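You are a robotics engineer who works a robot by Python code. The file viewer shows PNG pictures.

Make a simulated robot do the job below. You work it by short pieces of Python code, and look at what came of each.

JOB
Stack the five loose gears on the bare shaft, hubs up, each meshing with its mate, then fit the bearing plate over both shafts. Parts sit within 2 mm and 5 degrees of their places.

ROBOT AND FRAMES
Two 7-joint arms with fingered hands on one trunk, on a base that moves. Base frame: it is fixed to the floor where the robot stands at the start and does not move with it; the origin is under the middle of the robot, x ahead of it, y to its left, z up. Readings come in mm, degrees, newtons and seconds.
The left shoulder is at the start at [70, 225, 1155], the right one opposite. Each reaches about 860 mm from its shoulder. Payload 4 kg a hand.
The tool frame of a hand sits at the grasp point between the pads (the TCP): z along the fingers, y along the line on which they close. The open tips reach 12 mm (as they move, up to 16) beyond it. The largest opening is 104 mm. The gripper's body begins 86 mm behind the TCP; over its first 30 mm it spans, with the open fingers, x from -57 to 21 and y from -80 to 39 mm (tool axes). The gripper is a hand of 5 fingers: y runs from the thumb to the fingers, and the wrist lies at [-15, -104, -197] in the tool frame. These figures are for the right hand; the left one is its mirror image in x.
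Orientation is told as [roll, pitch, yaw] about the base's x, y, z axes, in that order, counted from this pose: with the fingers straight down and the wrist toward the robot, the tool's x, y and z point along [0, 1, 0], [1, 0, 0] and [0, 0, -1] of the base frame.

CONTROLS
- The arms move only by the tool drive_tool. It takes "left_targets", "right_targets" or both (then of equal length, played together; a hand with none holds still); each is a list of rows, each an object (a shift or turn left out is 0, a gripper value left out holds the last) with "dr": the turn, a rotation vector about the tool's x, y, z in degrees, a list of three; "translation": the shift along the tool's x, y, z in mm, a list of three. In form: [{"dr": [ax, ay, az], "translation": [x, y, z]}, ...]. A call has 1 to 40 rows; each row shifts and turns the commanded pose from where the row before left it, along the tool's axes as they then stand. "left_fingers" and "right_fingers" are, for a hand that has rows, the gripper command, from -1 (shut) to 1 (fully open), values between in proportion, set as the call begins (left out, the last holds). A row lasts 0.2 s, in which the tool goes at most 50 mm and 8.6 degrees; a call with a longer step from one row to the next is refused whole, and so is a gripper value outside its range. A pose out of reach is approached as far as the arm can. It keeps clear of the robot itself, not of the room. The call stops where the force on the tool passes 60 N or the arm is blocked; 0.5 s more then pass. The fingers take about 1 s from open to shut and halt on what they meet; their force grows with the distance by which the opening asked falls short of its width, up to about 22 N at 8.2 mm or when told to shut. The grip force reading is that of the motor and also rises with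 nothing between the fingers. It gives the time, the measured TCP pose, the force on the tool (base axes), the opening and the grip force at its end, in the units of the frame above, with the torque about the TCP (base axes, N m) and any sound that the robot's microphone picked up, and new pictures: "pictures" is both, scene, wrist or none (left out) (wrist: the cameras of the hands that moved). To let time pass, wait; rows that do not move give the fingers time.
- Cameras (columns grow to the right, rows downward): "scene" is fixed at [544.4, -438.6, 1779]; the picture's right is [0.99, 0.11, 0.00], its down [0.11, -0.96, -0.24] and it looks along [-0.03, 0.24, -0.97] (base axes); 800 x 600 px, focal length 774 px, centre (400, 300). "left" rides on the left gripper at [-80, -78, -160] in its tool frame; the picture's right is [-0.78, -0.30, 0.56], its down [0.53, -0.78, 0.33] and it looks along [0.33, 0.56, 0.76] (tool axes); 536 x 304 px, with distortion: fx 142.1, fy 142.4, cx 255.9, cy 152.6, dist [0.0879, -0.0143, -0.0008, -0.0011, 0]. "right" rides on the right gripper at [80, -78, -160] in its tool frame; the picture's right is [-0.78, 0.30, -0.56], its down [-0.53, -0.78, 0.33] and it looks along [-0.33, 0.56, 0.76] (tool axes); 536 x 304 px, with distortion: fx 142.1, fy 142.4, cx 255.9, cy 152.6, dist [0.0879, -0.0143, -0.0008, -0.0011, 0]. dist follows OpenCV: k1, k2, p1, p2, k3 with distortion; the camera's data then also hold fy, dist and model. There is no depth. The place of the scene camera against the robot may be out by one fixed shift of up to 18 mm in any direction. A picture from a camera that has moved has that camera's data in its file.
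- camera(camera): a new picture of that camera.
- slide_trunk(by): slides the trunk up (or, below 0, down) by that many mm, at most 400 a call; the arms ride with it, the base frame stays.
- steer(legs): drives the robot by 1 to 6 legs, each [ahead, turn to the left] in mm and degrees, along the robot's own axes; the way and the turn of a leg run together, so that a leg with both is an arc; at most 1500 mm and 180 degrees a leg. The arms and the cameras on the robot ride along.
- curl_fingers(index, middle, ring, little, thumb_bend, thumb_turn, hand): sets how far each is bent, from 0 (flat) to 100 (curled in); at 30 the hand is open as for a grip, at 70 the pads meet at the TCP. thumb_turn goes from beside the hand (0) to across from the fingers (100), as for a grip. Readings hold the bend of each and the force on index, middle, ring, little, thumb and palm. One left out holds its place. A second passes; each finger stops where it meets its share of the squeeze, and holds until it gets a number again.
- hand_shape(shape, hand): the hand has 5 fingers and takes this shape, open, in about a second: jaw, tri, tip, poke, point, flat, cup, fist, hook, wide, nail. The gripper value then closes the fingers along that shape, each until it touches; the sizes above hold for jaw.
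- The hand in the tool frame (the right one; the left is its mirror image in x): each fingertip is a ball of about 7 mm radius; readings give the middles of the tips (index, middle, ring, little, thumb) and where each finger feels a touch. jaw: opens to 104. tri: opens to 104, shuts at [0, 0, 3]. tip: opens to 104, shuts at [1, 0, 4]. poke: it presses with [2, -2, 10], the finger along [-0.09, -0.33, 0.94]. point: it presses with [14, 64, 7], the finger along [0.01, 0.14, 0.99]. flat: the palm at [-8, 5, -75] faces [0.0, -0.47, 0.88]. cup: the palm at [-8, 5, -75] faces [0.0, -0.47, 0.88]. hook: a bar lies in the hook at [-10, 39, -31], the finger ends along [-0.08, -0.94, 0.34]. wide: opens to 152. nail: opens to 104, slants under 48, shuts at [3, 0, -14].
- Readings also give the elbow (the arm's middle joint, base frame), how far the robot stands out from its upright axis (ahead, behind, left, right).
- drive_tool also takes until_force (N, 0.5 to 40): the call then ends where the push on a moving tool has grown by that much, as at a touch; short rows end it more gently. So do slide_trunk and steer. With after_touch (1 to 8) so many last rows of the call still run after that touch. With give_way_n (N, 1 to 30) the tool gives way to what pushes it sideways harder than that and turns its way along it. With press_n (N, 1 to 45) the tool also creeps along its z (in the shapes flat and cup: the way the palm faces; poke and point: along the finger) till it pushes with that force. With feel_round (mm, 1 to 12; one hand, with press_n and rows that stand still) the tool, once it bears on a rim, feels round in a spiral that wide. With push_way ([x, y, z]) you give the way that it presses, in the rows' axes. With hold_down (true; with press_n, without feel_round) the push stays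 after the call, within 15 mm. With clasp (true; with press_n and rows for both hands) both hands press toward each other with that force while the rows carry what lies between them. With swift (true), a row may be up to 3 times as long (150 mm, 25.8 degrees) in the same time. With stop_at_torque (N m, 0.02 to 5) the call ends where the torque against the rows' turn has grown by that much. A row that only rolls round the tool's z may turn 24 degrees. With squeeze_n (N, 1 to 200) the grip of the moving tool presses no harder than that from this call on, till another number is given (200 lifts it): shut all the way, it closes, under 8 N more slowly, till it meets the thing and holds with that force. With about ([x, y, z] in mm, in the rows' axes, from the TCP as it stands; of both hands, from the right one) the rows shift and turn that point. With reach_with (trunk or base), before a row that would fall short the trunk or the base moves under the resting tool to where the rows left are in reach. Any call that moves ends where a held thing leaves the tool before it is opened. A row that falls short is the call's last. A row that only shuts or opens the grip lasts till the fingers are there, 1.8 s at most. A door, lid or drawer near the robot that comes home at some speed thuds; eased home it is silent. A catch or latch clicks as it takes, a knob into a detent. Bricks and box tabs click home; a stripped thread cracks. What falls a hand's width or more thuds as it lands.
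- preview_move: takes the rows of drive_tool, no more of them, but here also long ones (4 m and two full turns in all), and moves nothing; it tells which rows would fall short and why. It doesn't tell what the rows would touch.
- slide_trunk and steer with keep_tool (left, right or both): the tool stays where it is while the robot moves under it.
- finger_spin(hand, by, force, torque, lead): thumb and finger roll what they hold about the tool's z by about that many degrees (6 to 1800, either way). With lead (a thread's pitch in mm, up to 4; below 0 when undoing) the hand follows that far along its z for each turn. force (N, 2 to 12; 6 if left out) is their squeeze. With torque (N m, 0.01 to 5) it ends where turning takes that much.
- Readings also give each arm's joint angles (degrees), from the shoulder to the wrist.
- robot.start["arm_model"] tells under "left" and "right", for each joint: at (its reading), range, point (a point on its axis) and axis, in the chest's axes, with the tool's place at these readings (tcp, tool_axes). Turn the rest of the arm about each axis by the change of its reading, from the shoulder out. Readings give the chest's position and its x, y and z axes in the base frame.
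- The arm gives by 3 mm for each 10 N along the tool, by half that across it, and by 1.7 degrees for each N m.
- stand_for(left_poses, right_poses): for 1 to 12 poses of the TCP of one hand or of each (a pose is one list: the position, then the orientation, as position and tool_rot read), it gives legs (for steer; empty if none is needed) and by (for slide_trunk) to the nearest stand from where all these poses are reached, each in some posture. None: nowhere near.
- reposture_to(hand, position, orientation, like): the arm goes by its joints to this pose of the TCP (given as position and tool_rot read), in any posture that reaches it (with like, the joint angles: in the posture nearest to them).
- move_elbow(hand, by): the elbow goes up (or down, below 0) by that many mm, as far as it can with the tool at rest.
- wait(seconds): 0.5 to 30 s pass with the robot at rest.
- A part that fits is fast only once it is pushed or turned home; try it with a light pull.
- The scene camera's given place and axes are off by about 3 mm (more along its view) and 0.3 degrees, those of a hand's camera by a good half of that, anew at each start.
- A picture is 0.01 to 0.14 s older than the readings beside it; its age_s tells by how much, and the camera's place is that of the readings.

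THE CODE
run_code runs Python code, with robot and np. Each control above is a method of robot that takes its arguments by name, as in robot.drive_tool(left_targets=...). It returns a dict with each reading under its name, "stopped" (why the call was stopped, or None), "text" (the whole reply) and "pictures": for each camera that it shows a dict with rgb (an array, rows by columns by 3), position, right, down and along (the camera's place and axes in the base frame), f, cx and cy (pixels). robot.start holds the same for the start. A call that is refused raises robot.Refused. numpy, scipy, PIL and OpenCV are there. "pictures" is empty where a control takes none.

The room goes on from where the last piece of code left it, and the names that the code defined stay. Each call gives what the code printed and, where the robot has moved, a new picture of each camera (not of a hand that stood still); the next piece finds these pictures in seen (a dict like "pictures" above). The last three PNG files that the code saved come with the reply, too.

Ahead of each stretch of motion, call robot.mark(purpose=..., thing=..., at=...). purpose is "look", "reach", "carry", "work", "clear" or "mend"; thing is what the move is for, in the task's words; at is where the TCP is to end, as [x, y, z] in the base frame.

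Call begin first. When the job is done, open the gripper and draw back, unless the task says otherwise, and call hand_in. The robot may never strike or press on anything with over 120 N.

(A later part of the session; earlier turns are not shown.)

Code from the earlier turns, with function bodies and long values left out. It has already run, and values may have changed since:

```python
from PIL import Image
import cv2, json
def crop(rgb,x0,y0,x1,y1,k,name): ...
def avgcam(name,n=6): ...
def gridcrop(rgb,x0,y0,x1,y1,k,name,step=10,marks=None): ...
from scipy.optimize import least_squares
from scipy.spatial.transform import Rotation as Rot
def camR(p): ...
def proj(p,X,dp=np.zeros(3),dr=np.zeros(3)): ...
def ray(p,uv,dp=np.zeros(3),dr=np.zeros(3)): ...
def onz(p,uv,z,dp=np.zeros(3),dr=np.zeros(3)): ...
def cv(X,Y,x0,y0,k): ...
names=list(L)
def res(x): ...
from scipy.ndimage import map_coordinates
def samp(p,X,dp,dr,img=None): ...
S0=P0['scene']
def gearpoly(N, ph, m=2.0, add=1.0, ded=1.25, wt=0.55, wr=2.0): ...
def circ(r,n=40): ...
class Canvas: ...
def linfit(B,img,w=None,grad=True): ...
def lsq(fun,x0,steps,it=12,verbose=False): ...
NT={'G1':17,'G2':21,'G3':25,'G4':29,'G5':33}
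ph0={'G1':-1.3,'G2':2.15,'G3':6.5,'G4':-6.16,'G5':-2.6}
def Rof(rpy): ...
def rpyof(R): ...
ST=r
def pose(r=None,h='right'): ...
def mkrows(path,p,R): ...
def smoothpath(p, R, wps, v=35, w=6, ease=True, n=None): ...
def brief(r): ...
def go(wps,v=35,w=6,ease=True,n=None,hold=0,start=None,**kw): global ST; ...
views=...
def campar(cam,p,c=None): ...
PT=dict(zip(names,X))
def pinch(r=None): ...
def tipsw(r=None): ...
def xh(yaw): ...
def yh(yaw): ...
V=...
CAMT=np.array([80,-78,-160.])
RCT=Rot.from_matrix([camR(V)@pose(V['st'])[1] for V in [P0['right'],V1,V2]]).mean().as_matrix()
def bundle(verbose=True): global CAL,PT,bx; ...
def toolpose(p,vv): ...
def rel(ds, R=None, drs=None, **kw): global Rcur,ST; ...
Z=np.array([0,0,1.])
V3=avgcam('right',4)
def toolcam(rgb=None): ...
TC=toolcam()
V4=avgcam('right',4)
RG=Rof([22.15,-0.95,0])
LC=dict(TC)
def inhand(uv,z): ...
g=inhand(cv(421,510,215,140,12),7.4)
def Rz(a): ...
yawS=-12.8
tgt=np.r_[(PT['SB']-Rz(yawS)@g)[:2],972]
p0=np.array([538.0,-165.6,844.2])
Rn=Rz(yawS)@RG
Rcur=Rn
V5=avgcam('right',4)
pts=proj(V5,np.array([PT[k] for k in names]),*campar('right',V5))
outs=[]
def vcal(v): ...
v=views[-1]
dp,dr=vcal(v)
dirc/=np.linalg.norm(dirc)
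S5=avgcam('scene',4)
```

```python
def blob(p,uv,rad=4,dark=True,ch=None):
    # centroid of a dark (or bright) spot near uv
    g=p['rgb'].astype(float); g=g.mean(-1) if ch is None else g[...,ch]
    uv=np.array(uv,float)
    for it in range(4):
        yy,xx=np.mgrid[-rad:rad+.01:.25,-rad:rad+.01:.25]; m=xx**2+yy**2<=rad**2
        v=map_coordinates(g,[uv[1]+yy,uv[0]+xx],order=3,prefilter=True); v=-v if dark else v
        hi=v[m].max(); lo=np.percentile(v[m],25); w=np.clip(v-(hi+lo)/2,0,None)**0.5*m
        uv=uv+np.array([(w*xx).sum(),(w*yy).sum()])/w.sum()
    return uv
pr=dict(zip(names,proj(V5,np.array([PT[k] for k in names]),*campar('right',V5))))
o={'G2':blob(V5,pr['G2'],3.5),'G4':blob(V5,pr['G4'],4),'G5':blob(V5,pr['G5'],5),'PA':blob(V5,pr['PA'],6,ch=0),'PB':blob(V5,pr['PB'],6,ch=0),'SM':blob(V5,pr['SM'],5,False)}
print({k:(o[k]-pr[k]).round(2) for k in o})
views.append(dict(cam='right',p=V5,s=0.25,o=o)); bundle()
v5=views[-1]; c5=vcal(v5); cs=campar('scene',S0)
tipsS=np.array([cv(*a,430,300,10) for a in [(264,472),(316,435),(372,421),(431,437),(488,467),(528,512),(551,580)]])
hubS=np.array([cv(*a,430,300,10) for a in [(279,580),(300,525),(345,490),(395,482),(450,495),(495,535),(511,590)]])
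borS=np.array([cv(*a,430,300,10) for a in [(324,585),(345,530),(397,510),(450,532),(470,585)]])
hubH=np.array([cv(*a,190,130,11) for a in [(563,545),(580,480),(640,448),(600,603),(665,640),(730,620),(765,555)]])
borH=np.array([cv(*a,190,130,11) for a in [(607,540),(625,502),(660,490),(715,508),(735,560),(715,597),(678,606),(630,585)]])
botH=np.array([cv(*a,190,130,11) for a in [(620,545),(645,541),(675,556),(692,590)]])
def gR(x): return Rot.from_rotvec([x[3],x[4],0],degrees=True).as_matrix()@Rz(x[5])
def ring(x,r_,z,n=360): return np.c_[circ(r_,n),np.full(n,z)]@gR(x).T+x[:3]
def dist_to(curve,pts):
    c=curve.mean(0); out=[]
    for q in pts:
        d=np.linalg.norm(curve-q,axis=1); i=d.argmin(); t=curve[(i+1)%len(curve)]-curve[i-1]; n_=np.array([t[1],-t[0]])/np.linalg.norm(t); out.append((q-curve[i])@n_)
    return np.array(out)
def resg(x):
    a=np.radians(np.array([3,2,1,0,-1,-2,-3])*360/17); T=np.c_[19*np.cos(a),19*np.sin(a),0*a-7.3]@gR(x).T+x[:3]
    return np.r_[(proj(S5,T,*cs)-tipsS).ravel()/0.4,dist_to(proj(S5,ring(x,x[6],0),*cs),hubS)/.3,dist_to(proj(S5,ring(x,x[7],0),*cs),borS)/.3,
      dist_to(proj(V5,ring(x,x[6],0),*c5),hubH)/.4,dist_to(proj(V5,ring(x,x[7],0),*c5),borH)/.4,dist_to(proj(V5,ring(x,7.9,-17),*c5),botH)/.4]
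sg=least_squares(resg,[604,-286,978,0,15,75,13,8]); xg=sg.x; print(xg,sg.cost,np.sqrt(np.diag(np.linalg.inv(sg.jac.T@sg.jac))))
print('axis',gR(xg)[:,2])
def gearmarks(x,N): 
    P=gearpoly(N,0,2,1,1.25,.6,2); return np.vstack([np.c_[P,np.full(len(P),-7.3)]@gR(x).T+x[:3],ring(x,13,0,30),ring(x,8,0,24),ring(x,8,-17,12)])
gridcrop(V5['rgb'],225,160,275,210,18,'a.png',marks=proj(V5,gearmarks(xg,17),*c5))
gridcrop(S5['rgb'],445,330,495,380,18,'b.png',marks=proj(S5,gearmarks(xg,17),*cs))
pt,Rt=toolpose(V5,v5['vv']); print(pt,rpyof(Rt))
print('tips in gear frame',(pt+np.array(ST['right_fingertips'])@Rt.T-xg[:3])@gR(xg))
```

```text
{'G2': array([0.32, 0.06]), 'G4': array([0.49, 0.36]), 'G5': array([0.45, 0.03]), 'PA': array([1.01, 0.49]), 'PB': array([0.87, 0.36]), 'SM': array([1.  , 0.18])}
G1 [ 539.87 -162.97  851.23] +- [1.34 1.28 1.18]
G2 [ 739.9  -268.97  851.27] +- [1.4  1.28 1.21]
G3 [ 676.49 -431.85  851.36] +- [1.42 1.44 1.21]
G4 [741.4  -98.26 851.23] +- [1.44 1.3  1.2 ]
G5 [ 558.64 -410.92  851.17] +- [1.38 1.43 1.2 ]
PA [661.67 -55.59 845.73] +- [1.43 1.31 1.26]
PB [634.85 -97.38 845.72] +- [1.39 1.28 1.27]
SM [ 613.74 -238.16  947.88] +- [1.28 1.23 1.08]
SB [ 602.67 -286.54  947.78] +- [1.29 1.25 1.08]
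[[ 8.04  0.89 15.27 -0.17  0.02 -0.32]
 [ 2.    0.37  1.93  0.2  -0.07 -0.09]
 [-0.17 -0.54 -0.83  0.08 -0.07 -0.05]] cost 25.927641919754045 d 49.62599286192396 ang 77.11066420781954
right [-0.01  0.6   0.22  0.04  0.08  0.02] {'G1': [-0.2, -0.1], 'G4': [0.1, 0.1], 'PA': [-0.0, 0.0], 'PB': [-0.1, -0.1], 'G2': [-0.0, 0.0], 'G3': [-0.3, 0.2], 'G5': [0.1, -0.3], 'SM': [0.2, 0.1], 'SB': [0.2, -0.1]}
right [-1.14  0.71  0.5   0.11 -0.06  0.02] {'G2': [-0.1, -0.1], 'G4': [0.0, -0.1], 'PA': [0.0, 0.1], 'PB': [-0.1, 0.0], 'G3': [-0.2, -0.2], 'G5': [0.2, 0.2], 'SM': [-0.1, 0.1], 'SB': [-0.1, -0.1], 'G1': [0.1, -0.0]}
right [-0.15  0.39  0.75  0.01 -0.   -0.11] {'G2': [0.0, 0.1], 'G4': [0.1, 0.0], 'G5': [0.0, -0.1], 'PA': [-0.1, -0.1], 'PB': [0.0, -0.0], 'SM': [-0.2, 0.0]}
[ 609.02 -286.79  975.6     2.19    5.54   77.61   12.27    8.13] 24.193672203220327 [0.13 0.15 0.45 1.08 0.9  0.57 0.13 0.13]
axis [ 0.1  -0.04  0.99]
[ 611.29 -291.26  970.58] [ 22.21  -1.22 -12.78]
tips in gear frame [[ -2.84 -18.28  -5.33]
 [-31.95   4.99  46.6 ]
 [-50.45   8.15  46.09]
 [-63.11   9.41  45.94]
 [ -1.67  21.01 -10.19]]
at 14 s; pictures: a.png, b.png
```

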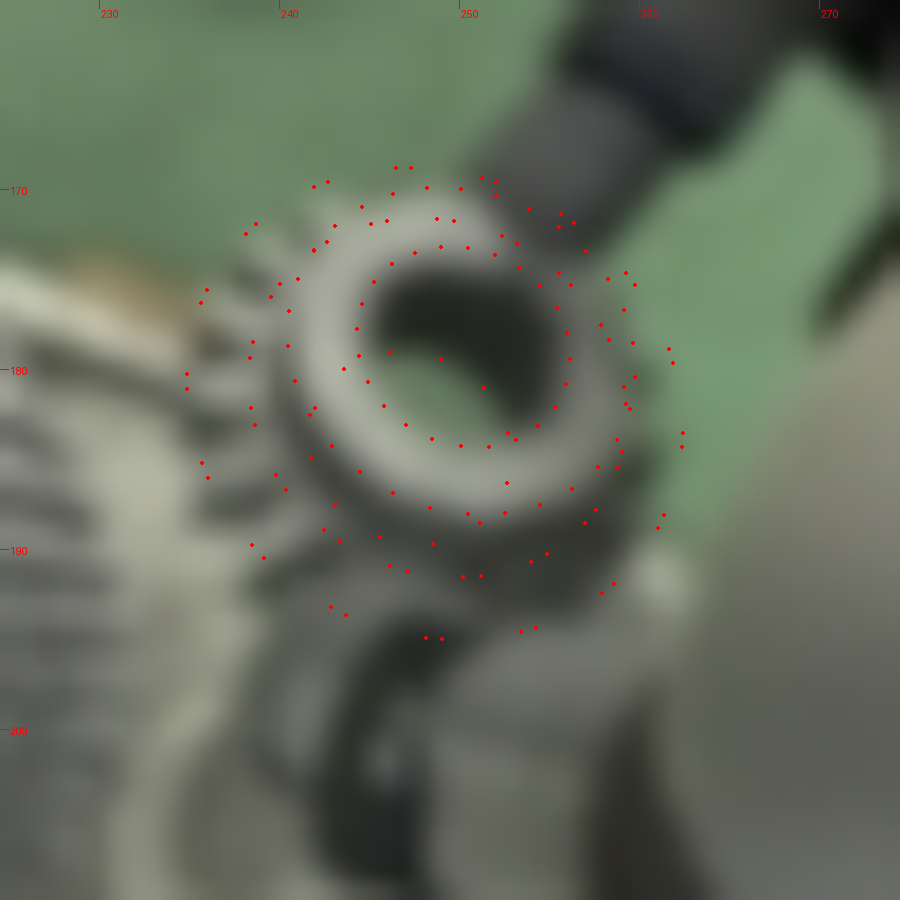

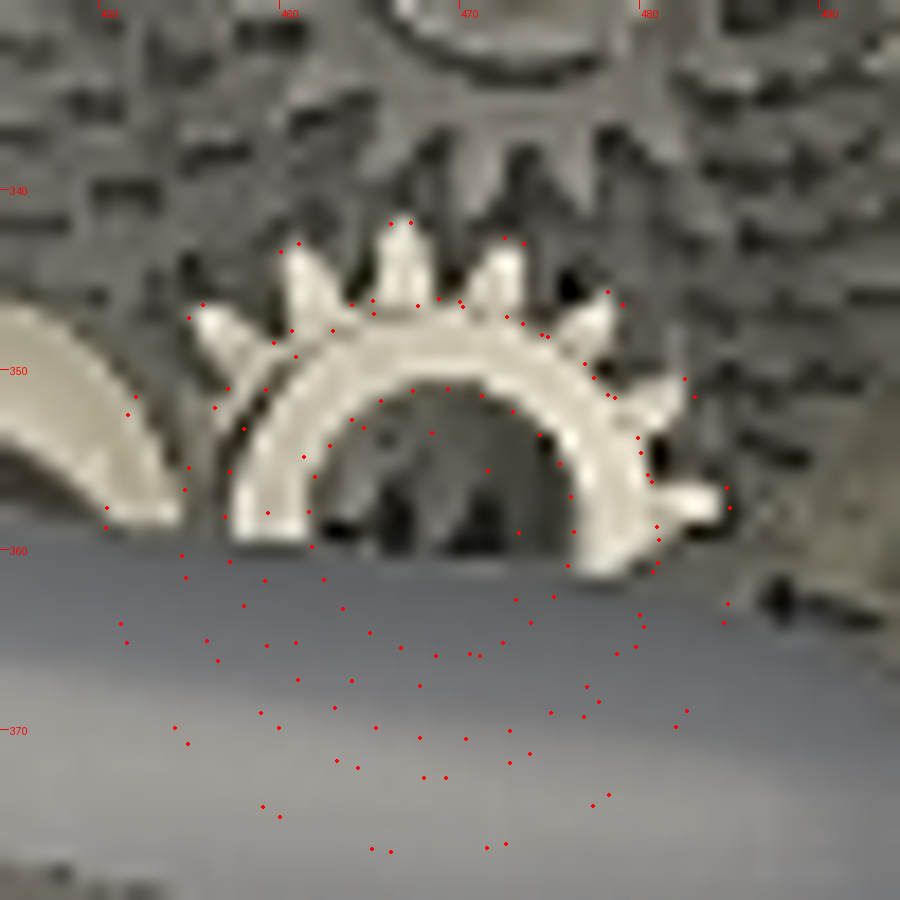

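```python
DIM=dict(hub=7.3,face=9.7,rh=12.7,rb=8.0,wt=.55,wr=2.0,add=1.0,m=1.99)
def rgear(p,box,cal,x,N,D=None,ss=6):
    D=DIM if D is None else D
    C=Canvas(p,box,*cal,ss=ss); R=gR(x); c=x[:3]; H=D['hub']+D['face']
    C.prism(gearpoly(N,0,D['m'],D['add'],1.25,D['wt'],D['wr']),c,-H,-D['hub'],1,2,R)
    C.prism(circ(D['rh'],28),c,-D['hub'],0,3,4,R); C.prism(circ(D['rb'],28),c,0,0,5,None,R)
    l=C.lab.copy(); C.lab=np.zeros_like(l); C.prism(circ(D['rb'],28),c,-H,-H,1,None,R); l[(l==5)&(C.lab==1)]=6; C.lab=l
    return C
def fitimg(C,img,bg,w,blur):
    B=C.basis(7,blur); 
    if bg is None: return linfit(B,img,w)
    h,wd,n=B.shape; yy,xx=np.mgrid[:h,:wd]; xx=xx/wd-.5; yy=yy/h-.5; rs=[];fs=[]
    for ch in range(3):
        b=bg[...,ch].astype(float)
        A=np.stack([B[...,0]*b,B[...,6]*b]+[B[...,k]*q for k in range(7) for q in (1,xx,yy)],-1).reshape(h*wd,-1)
        y=img[...,ch].ravel().astype(float); W=w.ravel(); Aw=A*W[:,None]
        reg=np.r_[1e-3,1e-3,np.tile([1e-3,.02,.02],7)]
        co=np.linalg.solve(Aw.T@Aw+np.diag(reg),Aw.T@(y*W)); f=A@co; rs.append((y-f)*W); fs.append(f.reshape(h,wd))
    return np.concatenate(rs),np.stack(fs,-1)
def polymask(box,polys,inv=True):
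    m=np.zeros((box[3]-box[1],box[2]-box[0]),np.uint8)
    for P in polys: cv2.fillPoly(m,[np.round((np.array(P,float)-box[:2])*16).astype(np.int32)],1,8,4)
    return (1-m if inv else m).astype(float)
def sub(p,box): return p['rgb'][box[1]:box[3],box[0]:box[2]]
bH=(230,164,266,198); bS=(450,336,490,366)
wH=polymask(bH,[[(249,164),(250,172),(254,175.5),(258,175),(266,164)],[(230,198),(237,194),(241,191),(246,189.5),(250,193),(257,192),(262,186),(266,182),(266,198)]])
wS=polymask(bS,[[(450,358),(490,361),(490,366),(450,366)],[(450,345),(455.5,352),(456,359),(450,359)]])
gm=(rgear(V5,bH,c5,xg,17).basis(1,0.6)[...,0]<0.9).astype(np.uint8)
bgH=cv2.inpaint(np.ascontiguousarray(sub(V5,bH)),((gm>0)|(wH<.5)).astype(np.uint8),3,cv2.INPAINT_TELEA)
def both(x,D=None):
    a=fitimg(rgear(V5,bH,c5,x,17,D),sub(V5,bH),bgH,wH,0.95); b=fitimg(rgear(S5,bS,cs,x,17,D),sub(S5,bS),sub(S0,bS),wS,0.45); return a,b
def rr(x):
    D=dict(DIM); D.update(hub=x[6],face=x[7],rh=x[8],rb=x[9]); a,b=both(x[:6],D); return np.r_[a[0]/4,b[0]/12]
x,e=lsq(rr,np.r_[xg[:3],2,10,77.6,7.3,9.7,12.7,8],[.2,.2,.5,1.5,1.5,1,.4,.4,.2,.2],it=15); print(x,e)
D=dict(DIM); D.update(hub=x[6],face=x[7],rh=x[8],rb=x[9]); a,b=both(x[:6],D)
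def pair(img,f,w,k): return cv2.resize(np.hstack([img*(0.6+0.4*w[...,None]),f.clip(0,255)]).astype(np.uint8),None,fx=k,fy=k,interpolation=cv2.INTER_CUBIC)
Image.fromarray(pair(sub(V5,bH),a[1],wH,16)).save('a.png'); Image.fromarray(pair(sub(S5,bS),b[1],wS,16)).save('b.png')
print('tips in gear frame',(pt+np.array(ST['right_fingertips'])[[0,4]]@Rt.T-x[:3])@gR(x))
```

```text
[ 609.11 -287.05  974.86    4.75    8.65   77.43    7.6     7.06   12.92    8.16] 1.302744185693937
tips in gear frame [[ -2.68 -18.32  -3.39]
 [ -1.78  20.6  -10.73]]
at 14 s; pictures: a.png, b.png
```

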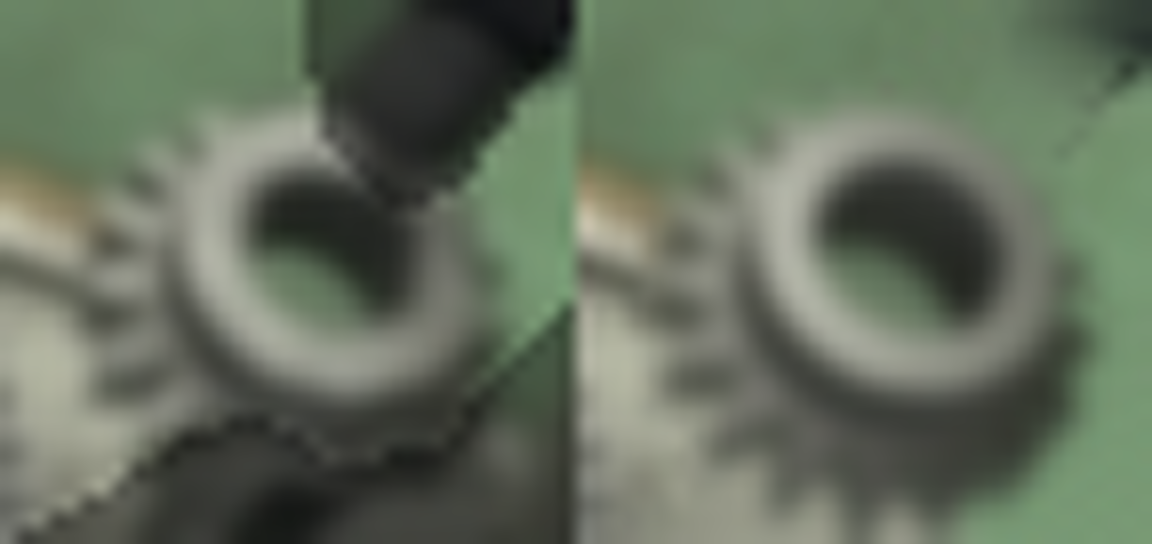

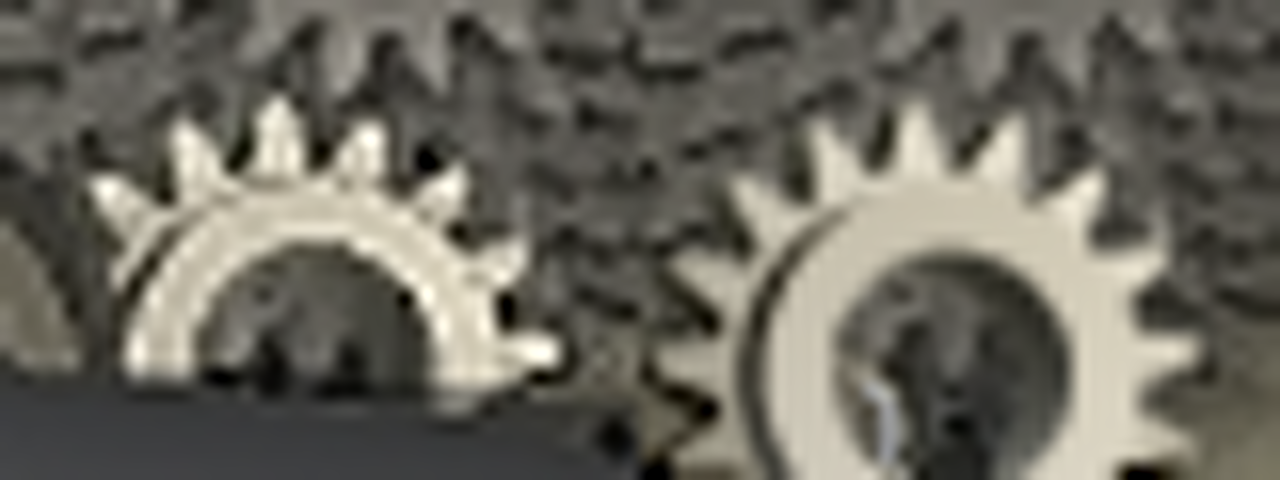

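```python
def rigid(p,R,c0,c1,w,n,ease=True):
    # steps that take the point c0 (riding with the tool) to c1 while turning by rotvec w (base frame)
    u=np.arange(0,n+1)/n
    if ease: u=0.45*u+0.55*(3*u**2-2*u**3)
    P=[c0+(c1-c0)*a+Rot.from_rotvec(np.array(w)*a,degrees=True).apply(p-c0) for a in u]
    return np.diff(P,axis=0),[np.array(w)*d for d in np.diff(u)]
w=-10.3*xh(-12.8)-1.8*yh(-12.8)+np.array([0,0,-0.3])
Rcur=Rt
ds,drs=rigid(pt,Rt,x[:3],np.r_[PT['SB'][:2],970],w,4)
r=rel(list(ds)+[0*Z]*2,drs=list(drs)+[0*Z]*2)
def look(keys=('G2','G4','G5','PA','PB','SM'),add=True,scene=True):
    global V,S,vN,pt,Rt,cH,cs
    V=avgcam('right',4); V['st']=ST
    if scene: S=avgcam('scene',4)
    pr=dict(zip(names,proj(V,np.array([PT[k] for k in names]),*campar('right',V)))); o={}
    for k in keys:
        sc_=142/np.linalg.norm(PT[k]-V['position'])*(1+((pr[k][0]-256)**2+(pr[k][1]-152)**2)/142**2)**0.75
        o[k]=blob(V,pr[k],sc_*{'G':9,'P':9,'S':7}[k[0]],k[0]!='S',0 if k[0]=='P' else None)
    vN=dict(cam='right',p=V,s=0.25,o=o)
    def res(vv):
        dp,dr=campar('right',V); uv=proj(V,np.array([PT[k] for k in keys]),dp+vv[:3],dr+vv[3:]); pm,Rm=pose(V['st']); a,B=toolpose(V,vv)
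        return np.r_[(uv-np.array([o[k] for k in keys])).ravel()/.2,vv[:3]/.9,vv[3:]/.15,(a-pm)/.9,Rot.from_matrix(B@Rm.T).as_rotvec(degrees=True)/.15]
    s_=least_squares(res,np.zeros(6),loss='soft_l1',f_scale=1.5); vN['vv']=s_.x
    print('px res',dict(zip(keys,(s_.fun[:2*len(keys)]*.2).reshape(-1,2).round(1).tolist())),'vv',s_.x)
    if add: views.append(vN)
    pt,Rt=toolpose(V,s_.x); cH=vcal(vN); cs=campar('scene',S0); print('tool',pt,rpyof(Rt))
xprev=x.copy(); ptp,Rtp=pt,Rt
look()
def carry(x,p0,R0_,p1,R1):
    Q=R1@R0_.T; c=p1+Q@(x[:3]-p0); R=Q@gR(x); z=R[:,2]; a=np.cross(Z,z); a=a/max(np.linalg.norm(a),1e-9)*np.degrees(np.arccos(min(z[2],1)))
    Rz_=Rot.from_rotvec(a,degrees=True).as_matrix().T@R
    return np.r_[c,a[:2],np.degrees(np.arctan2(Rz_[1,0],Rz_[0,0]))]
xe=carry(xprev,ptp,Rtp,pt,Rt); print(xe)
gridcrop(V['rgb'],205,155,285,215,14,'a.png',marks=proj(V,gearmarks(xe,17),*cH))
gridcrop(S['rgb'],435,320,505,385,14,'b.png',marks=proj(S,gearmarks(xe,17),*cs))
```

```text
t 15.7 stop: None pos [605.1, -289.3, 966.5] rot [20.3, -11.1, -12.8] F [1.3, 0.2, -1.2] T [0.02, -0.02, 0.02] w 25.6 g 15.8
  tips [1.1, 13.3, 3.2] [-2.0, -26.3, 3.1] ff [13.8, 0.0, 0.1, 0.1, 15.1, 0.0] J [42.3, 59.1, -34.9, 110.0, 46.7, -62.3, 56.9]
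  > left_mean force: [-0.3, 0.29, -0.06]
  > right_mean force: [-0.22, -0.04, -1.03]
  > right_touch: [[-0.7, 14.2, 10.2], -, -, -, [-1.1, -21.7, 4.0]]
  > right joints allow a turn about the tool's z of: [130.0, -200.0]
px res {'G2': [0.0, 0.1], 'G4': [0.2, 0.1], 'G5': [0.1, -0.1], 'PA': [-0.1, -0.1], 'PB': [0.1, -0.0], 'SM': [-0.1, 0.1]} vv [ 0.45  0.63 -0.65  0.03 -0.02  0.05]
tool [ 605.38 -290.68  966.48] [ 20.29 -11.15 -12.79]
[ 602.59 -286.19  970.04    0.7    -0.61   77.29]
at 16 s; pictures: scene, right, a.png, b.png
```

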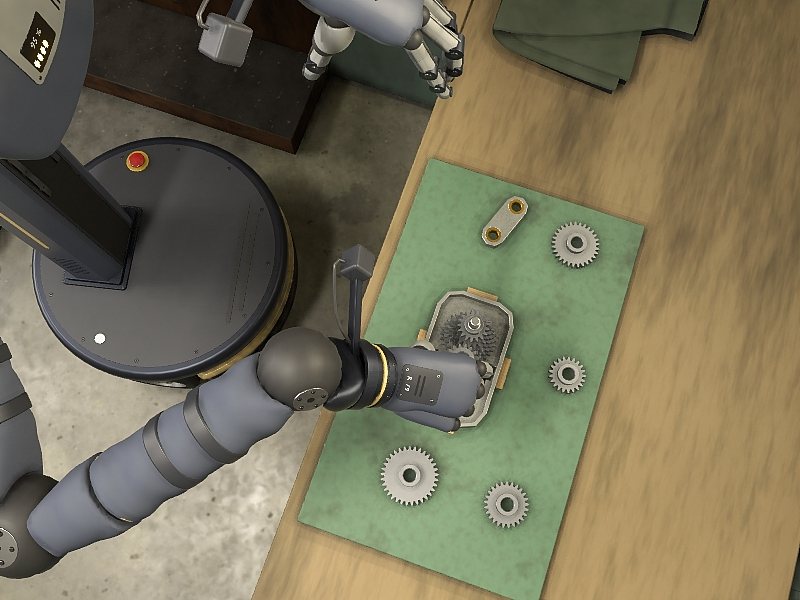

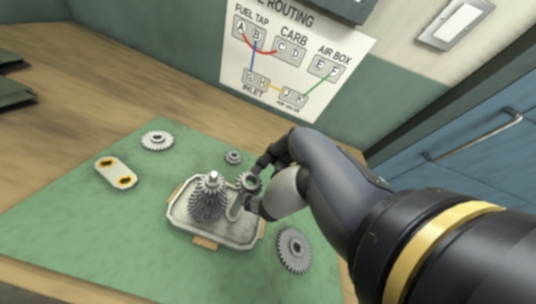

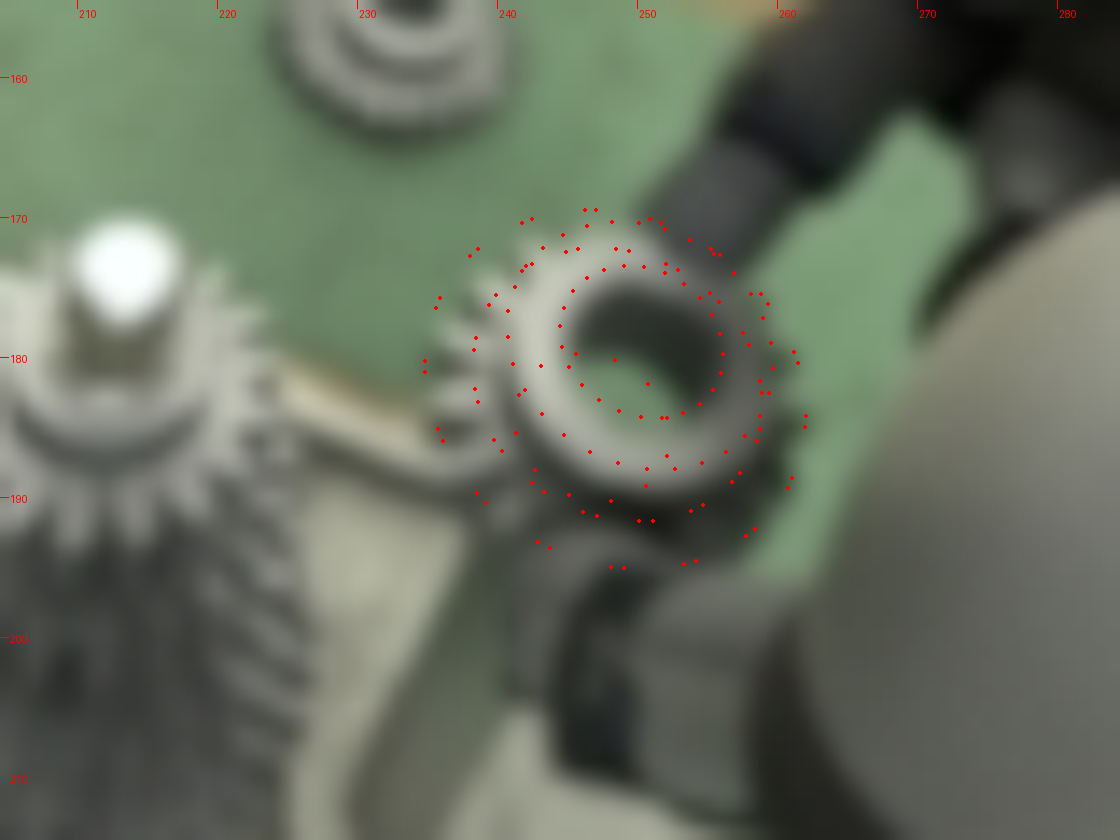

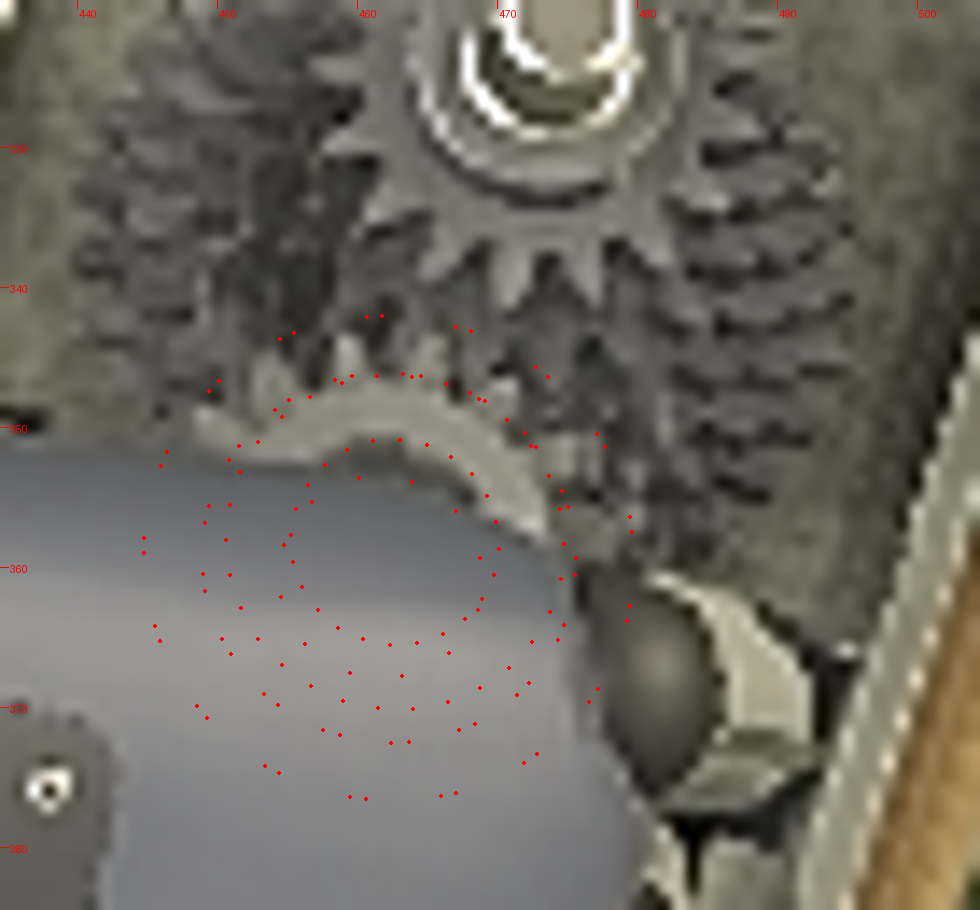

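```python
DIM.update(hub=7.5,face=9.0,rh=12.9,rb=8.1,thru=14.7)
def rgear(p,box,cal,x,N,D=None,ss=6):
    D=DIM if D is None else D
    C=Canvas(p,box,*cal,ss=ss); R=gR(x); c=x[:3]; H=D['hub']+D['face']
    C.prism(gearpoly(N,0,D['m'],D['add'],1.25,D['wt'],D['wr']),c,-H,-D['hub'],1,2,R)
    C.prism(circ(D['rh'],28),c,-D['hub'],0,3,4,R); C.prism(circ(D['rb'],28),c,0,0,5,None,R)
    l=C.lab.copy(); C.lab=np.zeros_like(l); C.prism(circ(D['rb'],28),c,-H,-D['thru'],1,None,R); l[(l==5)&(C.lab==1)]=6; C.lab=l
    return C
def fitgear(x0,N,bH,mH,bS=None,mS=None,prior=(3,3,2,4,4,10),show=True,bgS=None,it=12):
    wH=polymask(bH,mH); gm=(rgear(V,bH,cH,x0,N).basis(1,0.8)[...,0]<0.9)
    bgH=cv2.inpaint(np.ascontiguousarray(sub(V,bH)),(gm|(wH<.5)).astype(np.uint8),3,cv2.INPAINT_TELEA)
    if bS is not None: wS=polymask(bS,mS); bg=sub(S0 if bgS is None else bgS,bS)
    def parts(x):
        o=[fitimg(rgear(V,bH,cH,x,N),sub(V,bH),bgH,wH,0.95)]
        if bS is not None: o.append(fitimg(rgear(S,bS,cs,x,N),sub(S,bS),bg,wS,0.45))
        return o
    def rr(x):
        o=parts(x); return np.r_[np.concatenate([a[0]/s_ for a,s_ in zip(o,(4,10))]),(x-x0)/np.array(prior)*6]
    x,e=lsq(rr,x0,[.2,.2,.5,1.2,1.2,17/N],it=it); print('gear',x,'rms',e)
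    if show:
        o=parts(x); Image.fromarray(pair(sub(V,bH),o[0][1],wH,int(600/(bH[2]-bH[0])))).save('a.png')
        if bS is not None: Image.fromarray(pair(sub(S,bS),o[1][1],wS,int(600/(bS[2]-bS[0])))).save('b.png')
    return x
x0=xe+[-0.7,-0.7,0,0,0,4]
x=fitgear(x0,17,(230,164,266,198),[[(249,164),(250,172),(254,175.5),(258,175),(266,164)],[(230,198),(230,193),(238,193),(242,192),(247,191),(251,193),(257,194),(263,190),(266,182),(266,198)]],
  (444,338,482,362),[[(444,350),(460,351.5),(467,353),(474,357.5),(482,358),(482,362),(444,362)]])
print('tips in gear frame',(pt+np.array(ST['right_fingertips'])[[0,4]]@Rt.T-x[:3])@gR(x))
print('bottom centre - shaft',x[:3]-17*gR(x)[:,2]-PT['SB'])
```

```text
gear [ 601.21 -287.14  969.32    0.45   -3.43   80.94] rms 1.2961732640467514
tips in gear frame [[ -1.64 -18.15  -3.86]
 [ -2.19  21.06 -10.22]]
bottom centre - shaft [-0.44 -0.47  4.56]
at 16 s; pictures: a.png, b.png
```

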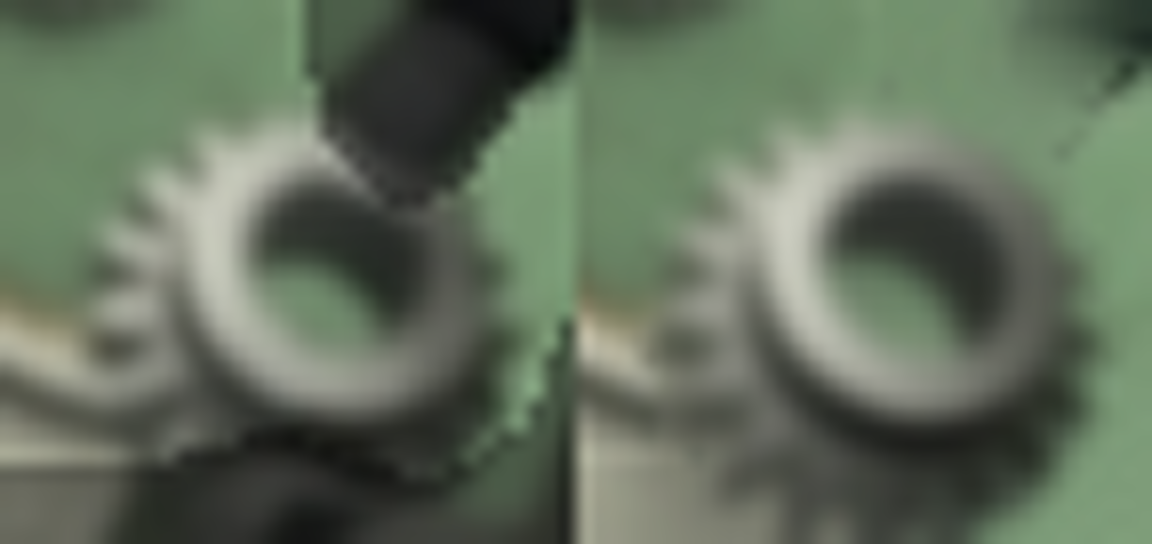

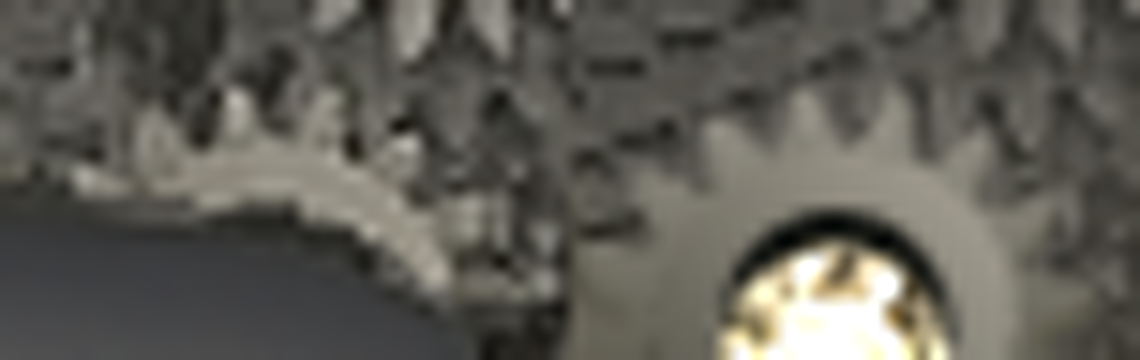

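```python
Rcur=Rt; cb=x[:3]-17*gR(x)[:,2]
ds,drs=rigid(pt,Rt,cb,np.r_[PT['SB'][:2],cb[2]-3],np.array([0,2.2,-3.3]),2,False)
r=rel(list(ds)+[-3*Z]*11,drs=list(drs)+[0*Z]*11,until_force=4)
xprev=x.copy(); ptp,Rtp=pt,Rt
look(); xe=carry(xprev,ptp,Rtp,pt,Rt); print(xe)
gridcrop(V['rgb'],205,145,295,215,12,'a.png',marks=proj(V,gearmarks(xe,17),*cH))
gridcrop(S['rgb'],435,320,505,385,14,'b.png',marks=proj(S,gearmarks(xe,17),*cs))
```

```text
t 18.8 stop: None pos [606.5, -291.0, 928.7] rot [19.6, -9.0, -16.2] F [0.8, -1.2, -1.0] T [0.02, 0.02, 0.01] w 25.8 g 16.3
  tips [1.1, 13.3, 3.2] [-0.9, -25.6, 3.3] ff [14.6, 0.1, 0.0, 0.1, 15.7, 0.0] J [40.5, 57.8, -37.9, 108.7, 41.6, -62.1, 61.8]
  > right_touch: [[0.9, 14.1, 10.0], -, -, -, [-1.3, -21.6, 4.0]]
  > right joints allow a turn about the tool's z of: [130.0, -200.0]
px res {'G2': [0.2, 0.0], 'G4': [0.2, 0.1], 'G5': [0.1, -0.1], 'PA': [-0.2, -0.1], 'PB': [0.0, -0.1], 'SM': [-0.2, 0.1]} vv [ 0.22  1.51 -0.02  0.02 -0.01 -0.06]
tool [ 606.51 -291.24  929.13] [ 19.62  -9.08 -16.13]
[ 602.67 -287.46  932.11    0.19   -1.27   77.47]
at 19 s; pictures: scene, right, a.png, b.png
```

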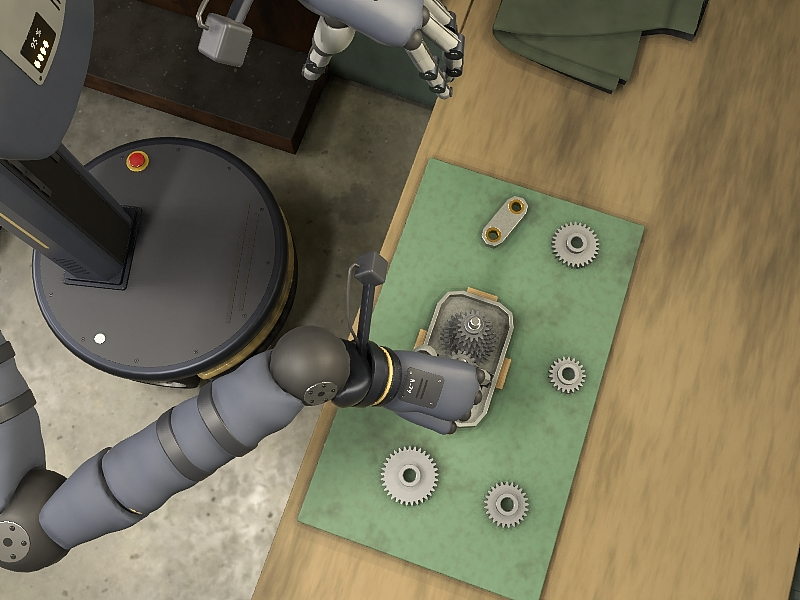

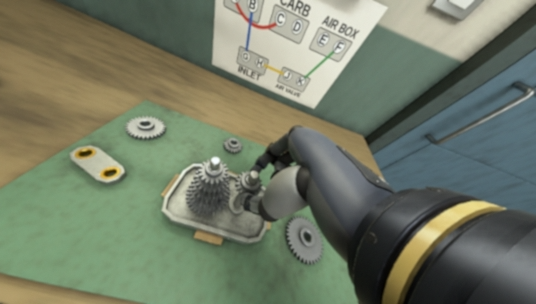

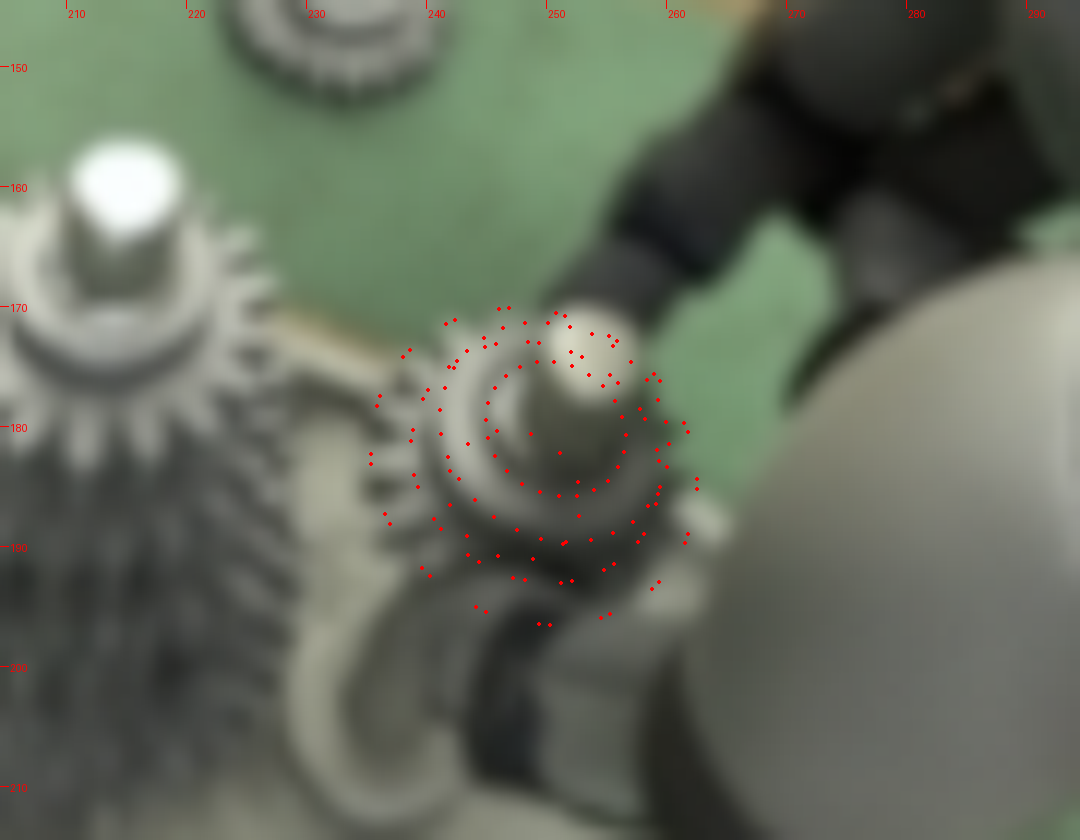

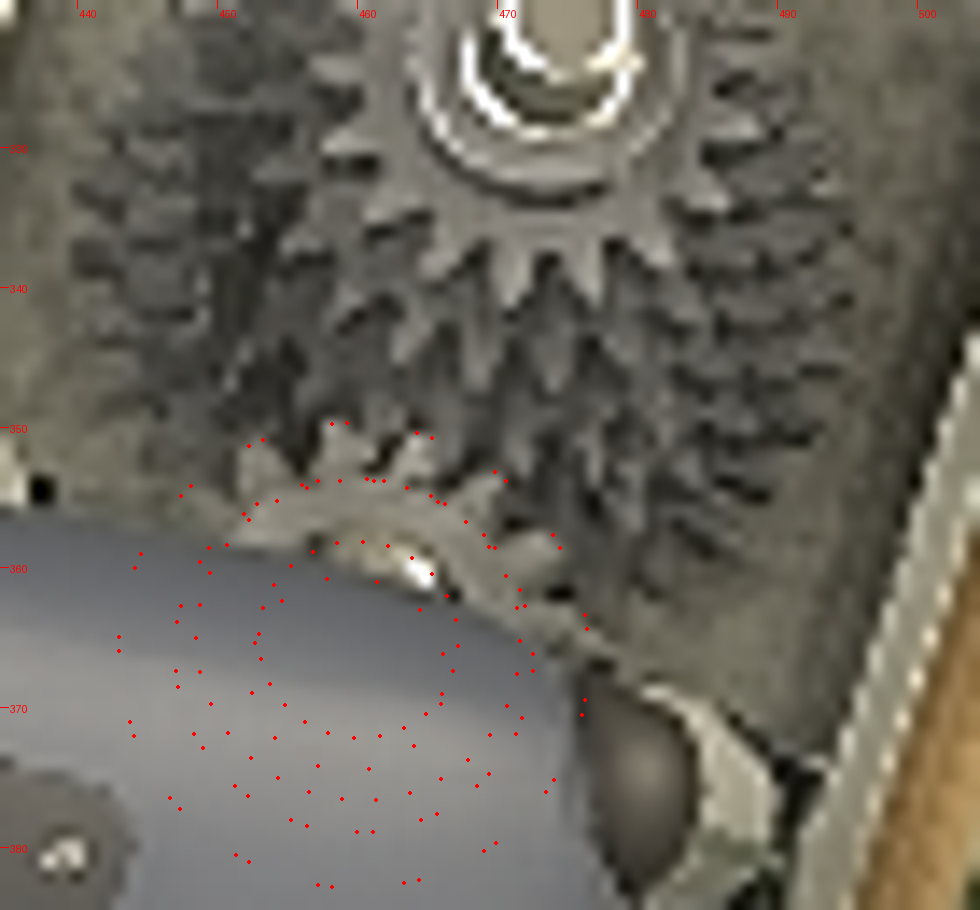

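```python
tw=pt+np.array(ST['right_fingertips'])[[0,4]]@Rt.T; ax=(tw[0]-tw[1])/np.linalg.norm(tw[0]-tw[1]); cpin=tw.mean(0); print(tw,ax)
for roll in [0,3,6]:
    Q=Rot.from_rotvec(yh(-13)*roll,degrees=True).as_matrix()
    p1=cpin+Q@(pt-cpin)-71*Z; R1=Q@Rt
    print(roll,rpyof(R1),[ (R1.T@(np.r_[PT['SB'][:2],z]-p1)).round(0).tolist() for z in (948,933,915,900)])
# where is the hand's edge? ray of the scene camera along the hand's outline
for uv in [(440,356.3),(450,358),(460,360),(468,362.5),(473,365.5)]:
    print(uv,[(Rt.T@(onz(S,uv,z,*cs)-pt)).round(0).tolist() for z in (1000,1015,1030,1045)])
```

```text
[[ 620.12 -292.98  928.62]
 [ 582.82 -284.12  921.73]] [ 0.96 -0.23  0.18]
0 [ 19.62  -9.08 -16.13] [[33.0, 9.0, -83.0], [28.0, 7.0, -69.0], [22.0, 4.0, -52.0], [17.0, 2.0, -39.0]]
3 [ 22.66  -8.9  -16.61] [[38.0, 9.0, -81.0], [32.0, 7.0, -68.0], [25.0, 4.0, -51.0], [20.0, 2.0, -38.0]]
6 [ 25.69  -8.7  -17.07] [[42.0, 9.0, -79.0], [36.0, 6.0, -66.0], [28.0, 4.0, -50.0], [22.0, 1.0, -37.0]]
(440, 356.3) [[16.0, -16.0, -73.0], [19.0, -14.0, -88.0], [21.0, -11.0, -103.0], [23.0, -8.0, -118.0]]
(450, 358) [[18.0, -6.0, -71.0], [20.0, -4.0, -86.0], [23.0, -1.0, -101.0], [25.0, 1.0, -115.0]]
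(460, 360) [[19.0, 4.0, -69.0], [22.0, 6.0, -84.0], [24.0, 9.0, -98.0], [26.0, 11.0, -113.0]]
(468, 362.5) [[20.0, 12.0, -67.0], [22.0, 15.0, -82.0], [24.0, 17.0, -97.0], [26.0, 19.0, -112.0]]
(473, 365.5) [[18.0, 18.0, -67.0], [21.0, 20.0, -82.0], [23.0, 22.0, -96.0], [25.0, 24.0, -111.0]]
at 19 s; pictures: none, as the robot has not moved
```

```python
Rcur=Rt; c0=np.r_[PT['SB'][:2],xe[2]-7]
ds,drs=rigid(pt,Rt,c0,c0+[0,0.4,-45],2.5*yh(-13),9,False)
r=rel(list(ds)+[-2.5*Z]*6+[-1.5*Z]*12,drs=list(drs)+[0*Z]*18,until_force=4)
look(keys=('G2','G4','G5','PA','PB','SM')); xe=carry(xprev,ptp,Rtp,pt,Rt); print(xe)
gridcrop(V['rgb'],205,125,305,215,11,'a.png',marks=proj(V,gearmarks(xe,17),*cH))
gridcrop(S['rgb'],435,320,505,385,14,'b.png',marks=proj(S,gearmarks(xe,17),*cs))
```

```text
t 22.2 stop: stopped in row 14 (right hand): the force on the tool changed by as much as was asked; the commanded pose now lies on the row's line, as far along as the tool got pos [604.5, -291.1, 876.2] rot [21.8, -8.8, -16.5] F [1.5, -3.0, -1.5] T [-0.06, 0.02, 0.01] w 24.9 g 16.0
  tips [1.4, 13.8, 3.3] [-0.9, -25.6, 3.3] ff [15.3, 0.0, 0.0, 0.0, 15.5, 0.1] J [33.7, 56.7, -38.2, 105.8, 37.5, -53.8, 63.4]
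  > right_touch: [[0.8, 13.6, 10.5], -, -, -, [-1.5, -21.8, 3.9]]
  > right joints allow a turn about the tool's z of: [130.0, -30.0]
  > stopped in row 14 (right hand): the force on the tool changed by as much as was asked; the commanded pose now lies on the row's line, as far along as the tool got
px res {'G2': [1.1, 0.3], 'G4': [1.1, -0.1], 'G5': [-11.3, -11.2], 'PA': [-0.2, -0.0], 'PB': [-0.2, 0.2], 'SM': [0.1, 0.0]} vv [ 2.42 -0.26 -1.5  -0.12  0.5  -0.03]
tool [ 608.64 -290.26  873.17] [ 22.12  -8.68 -16.07]
[ 604.76 -286.64  876.29    2.69   -1.57   77.89]
at 22 s; pictures: scene, right, a.png, b.png
```

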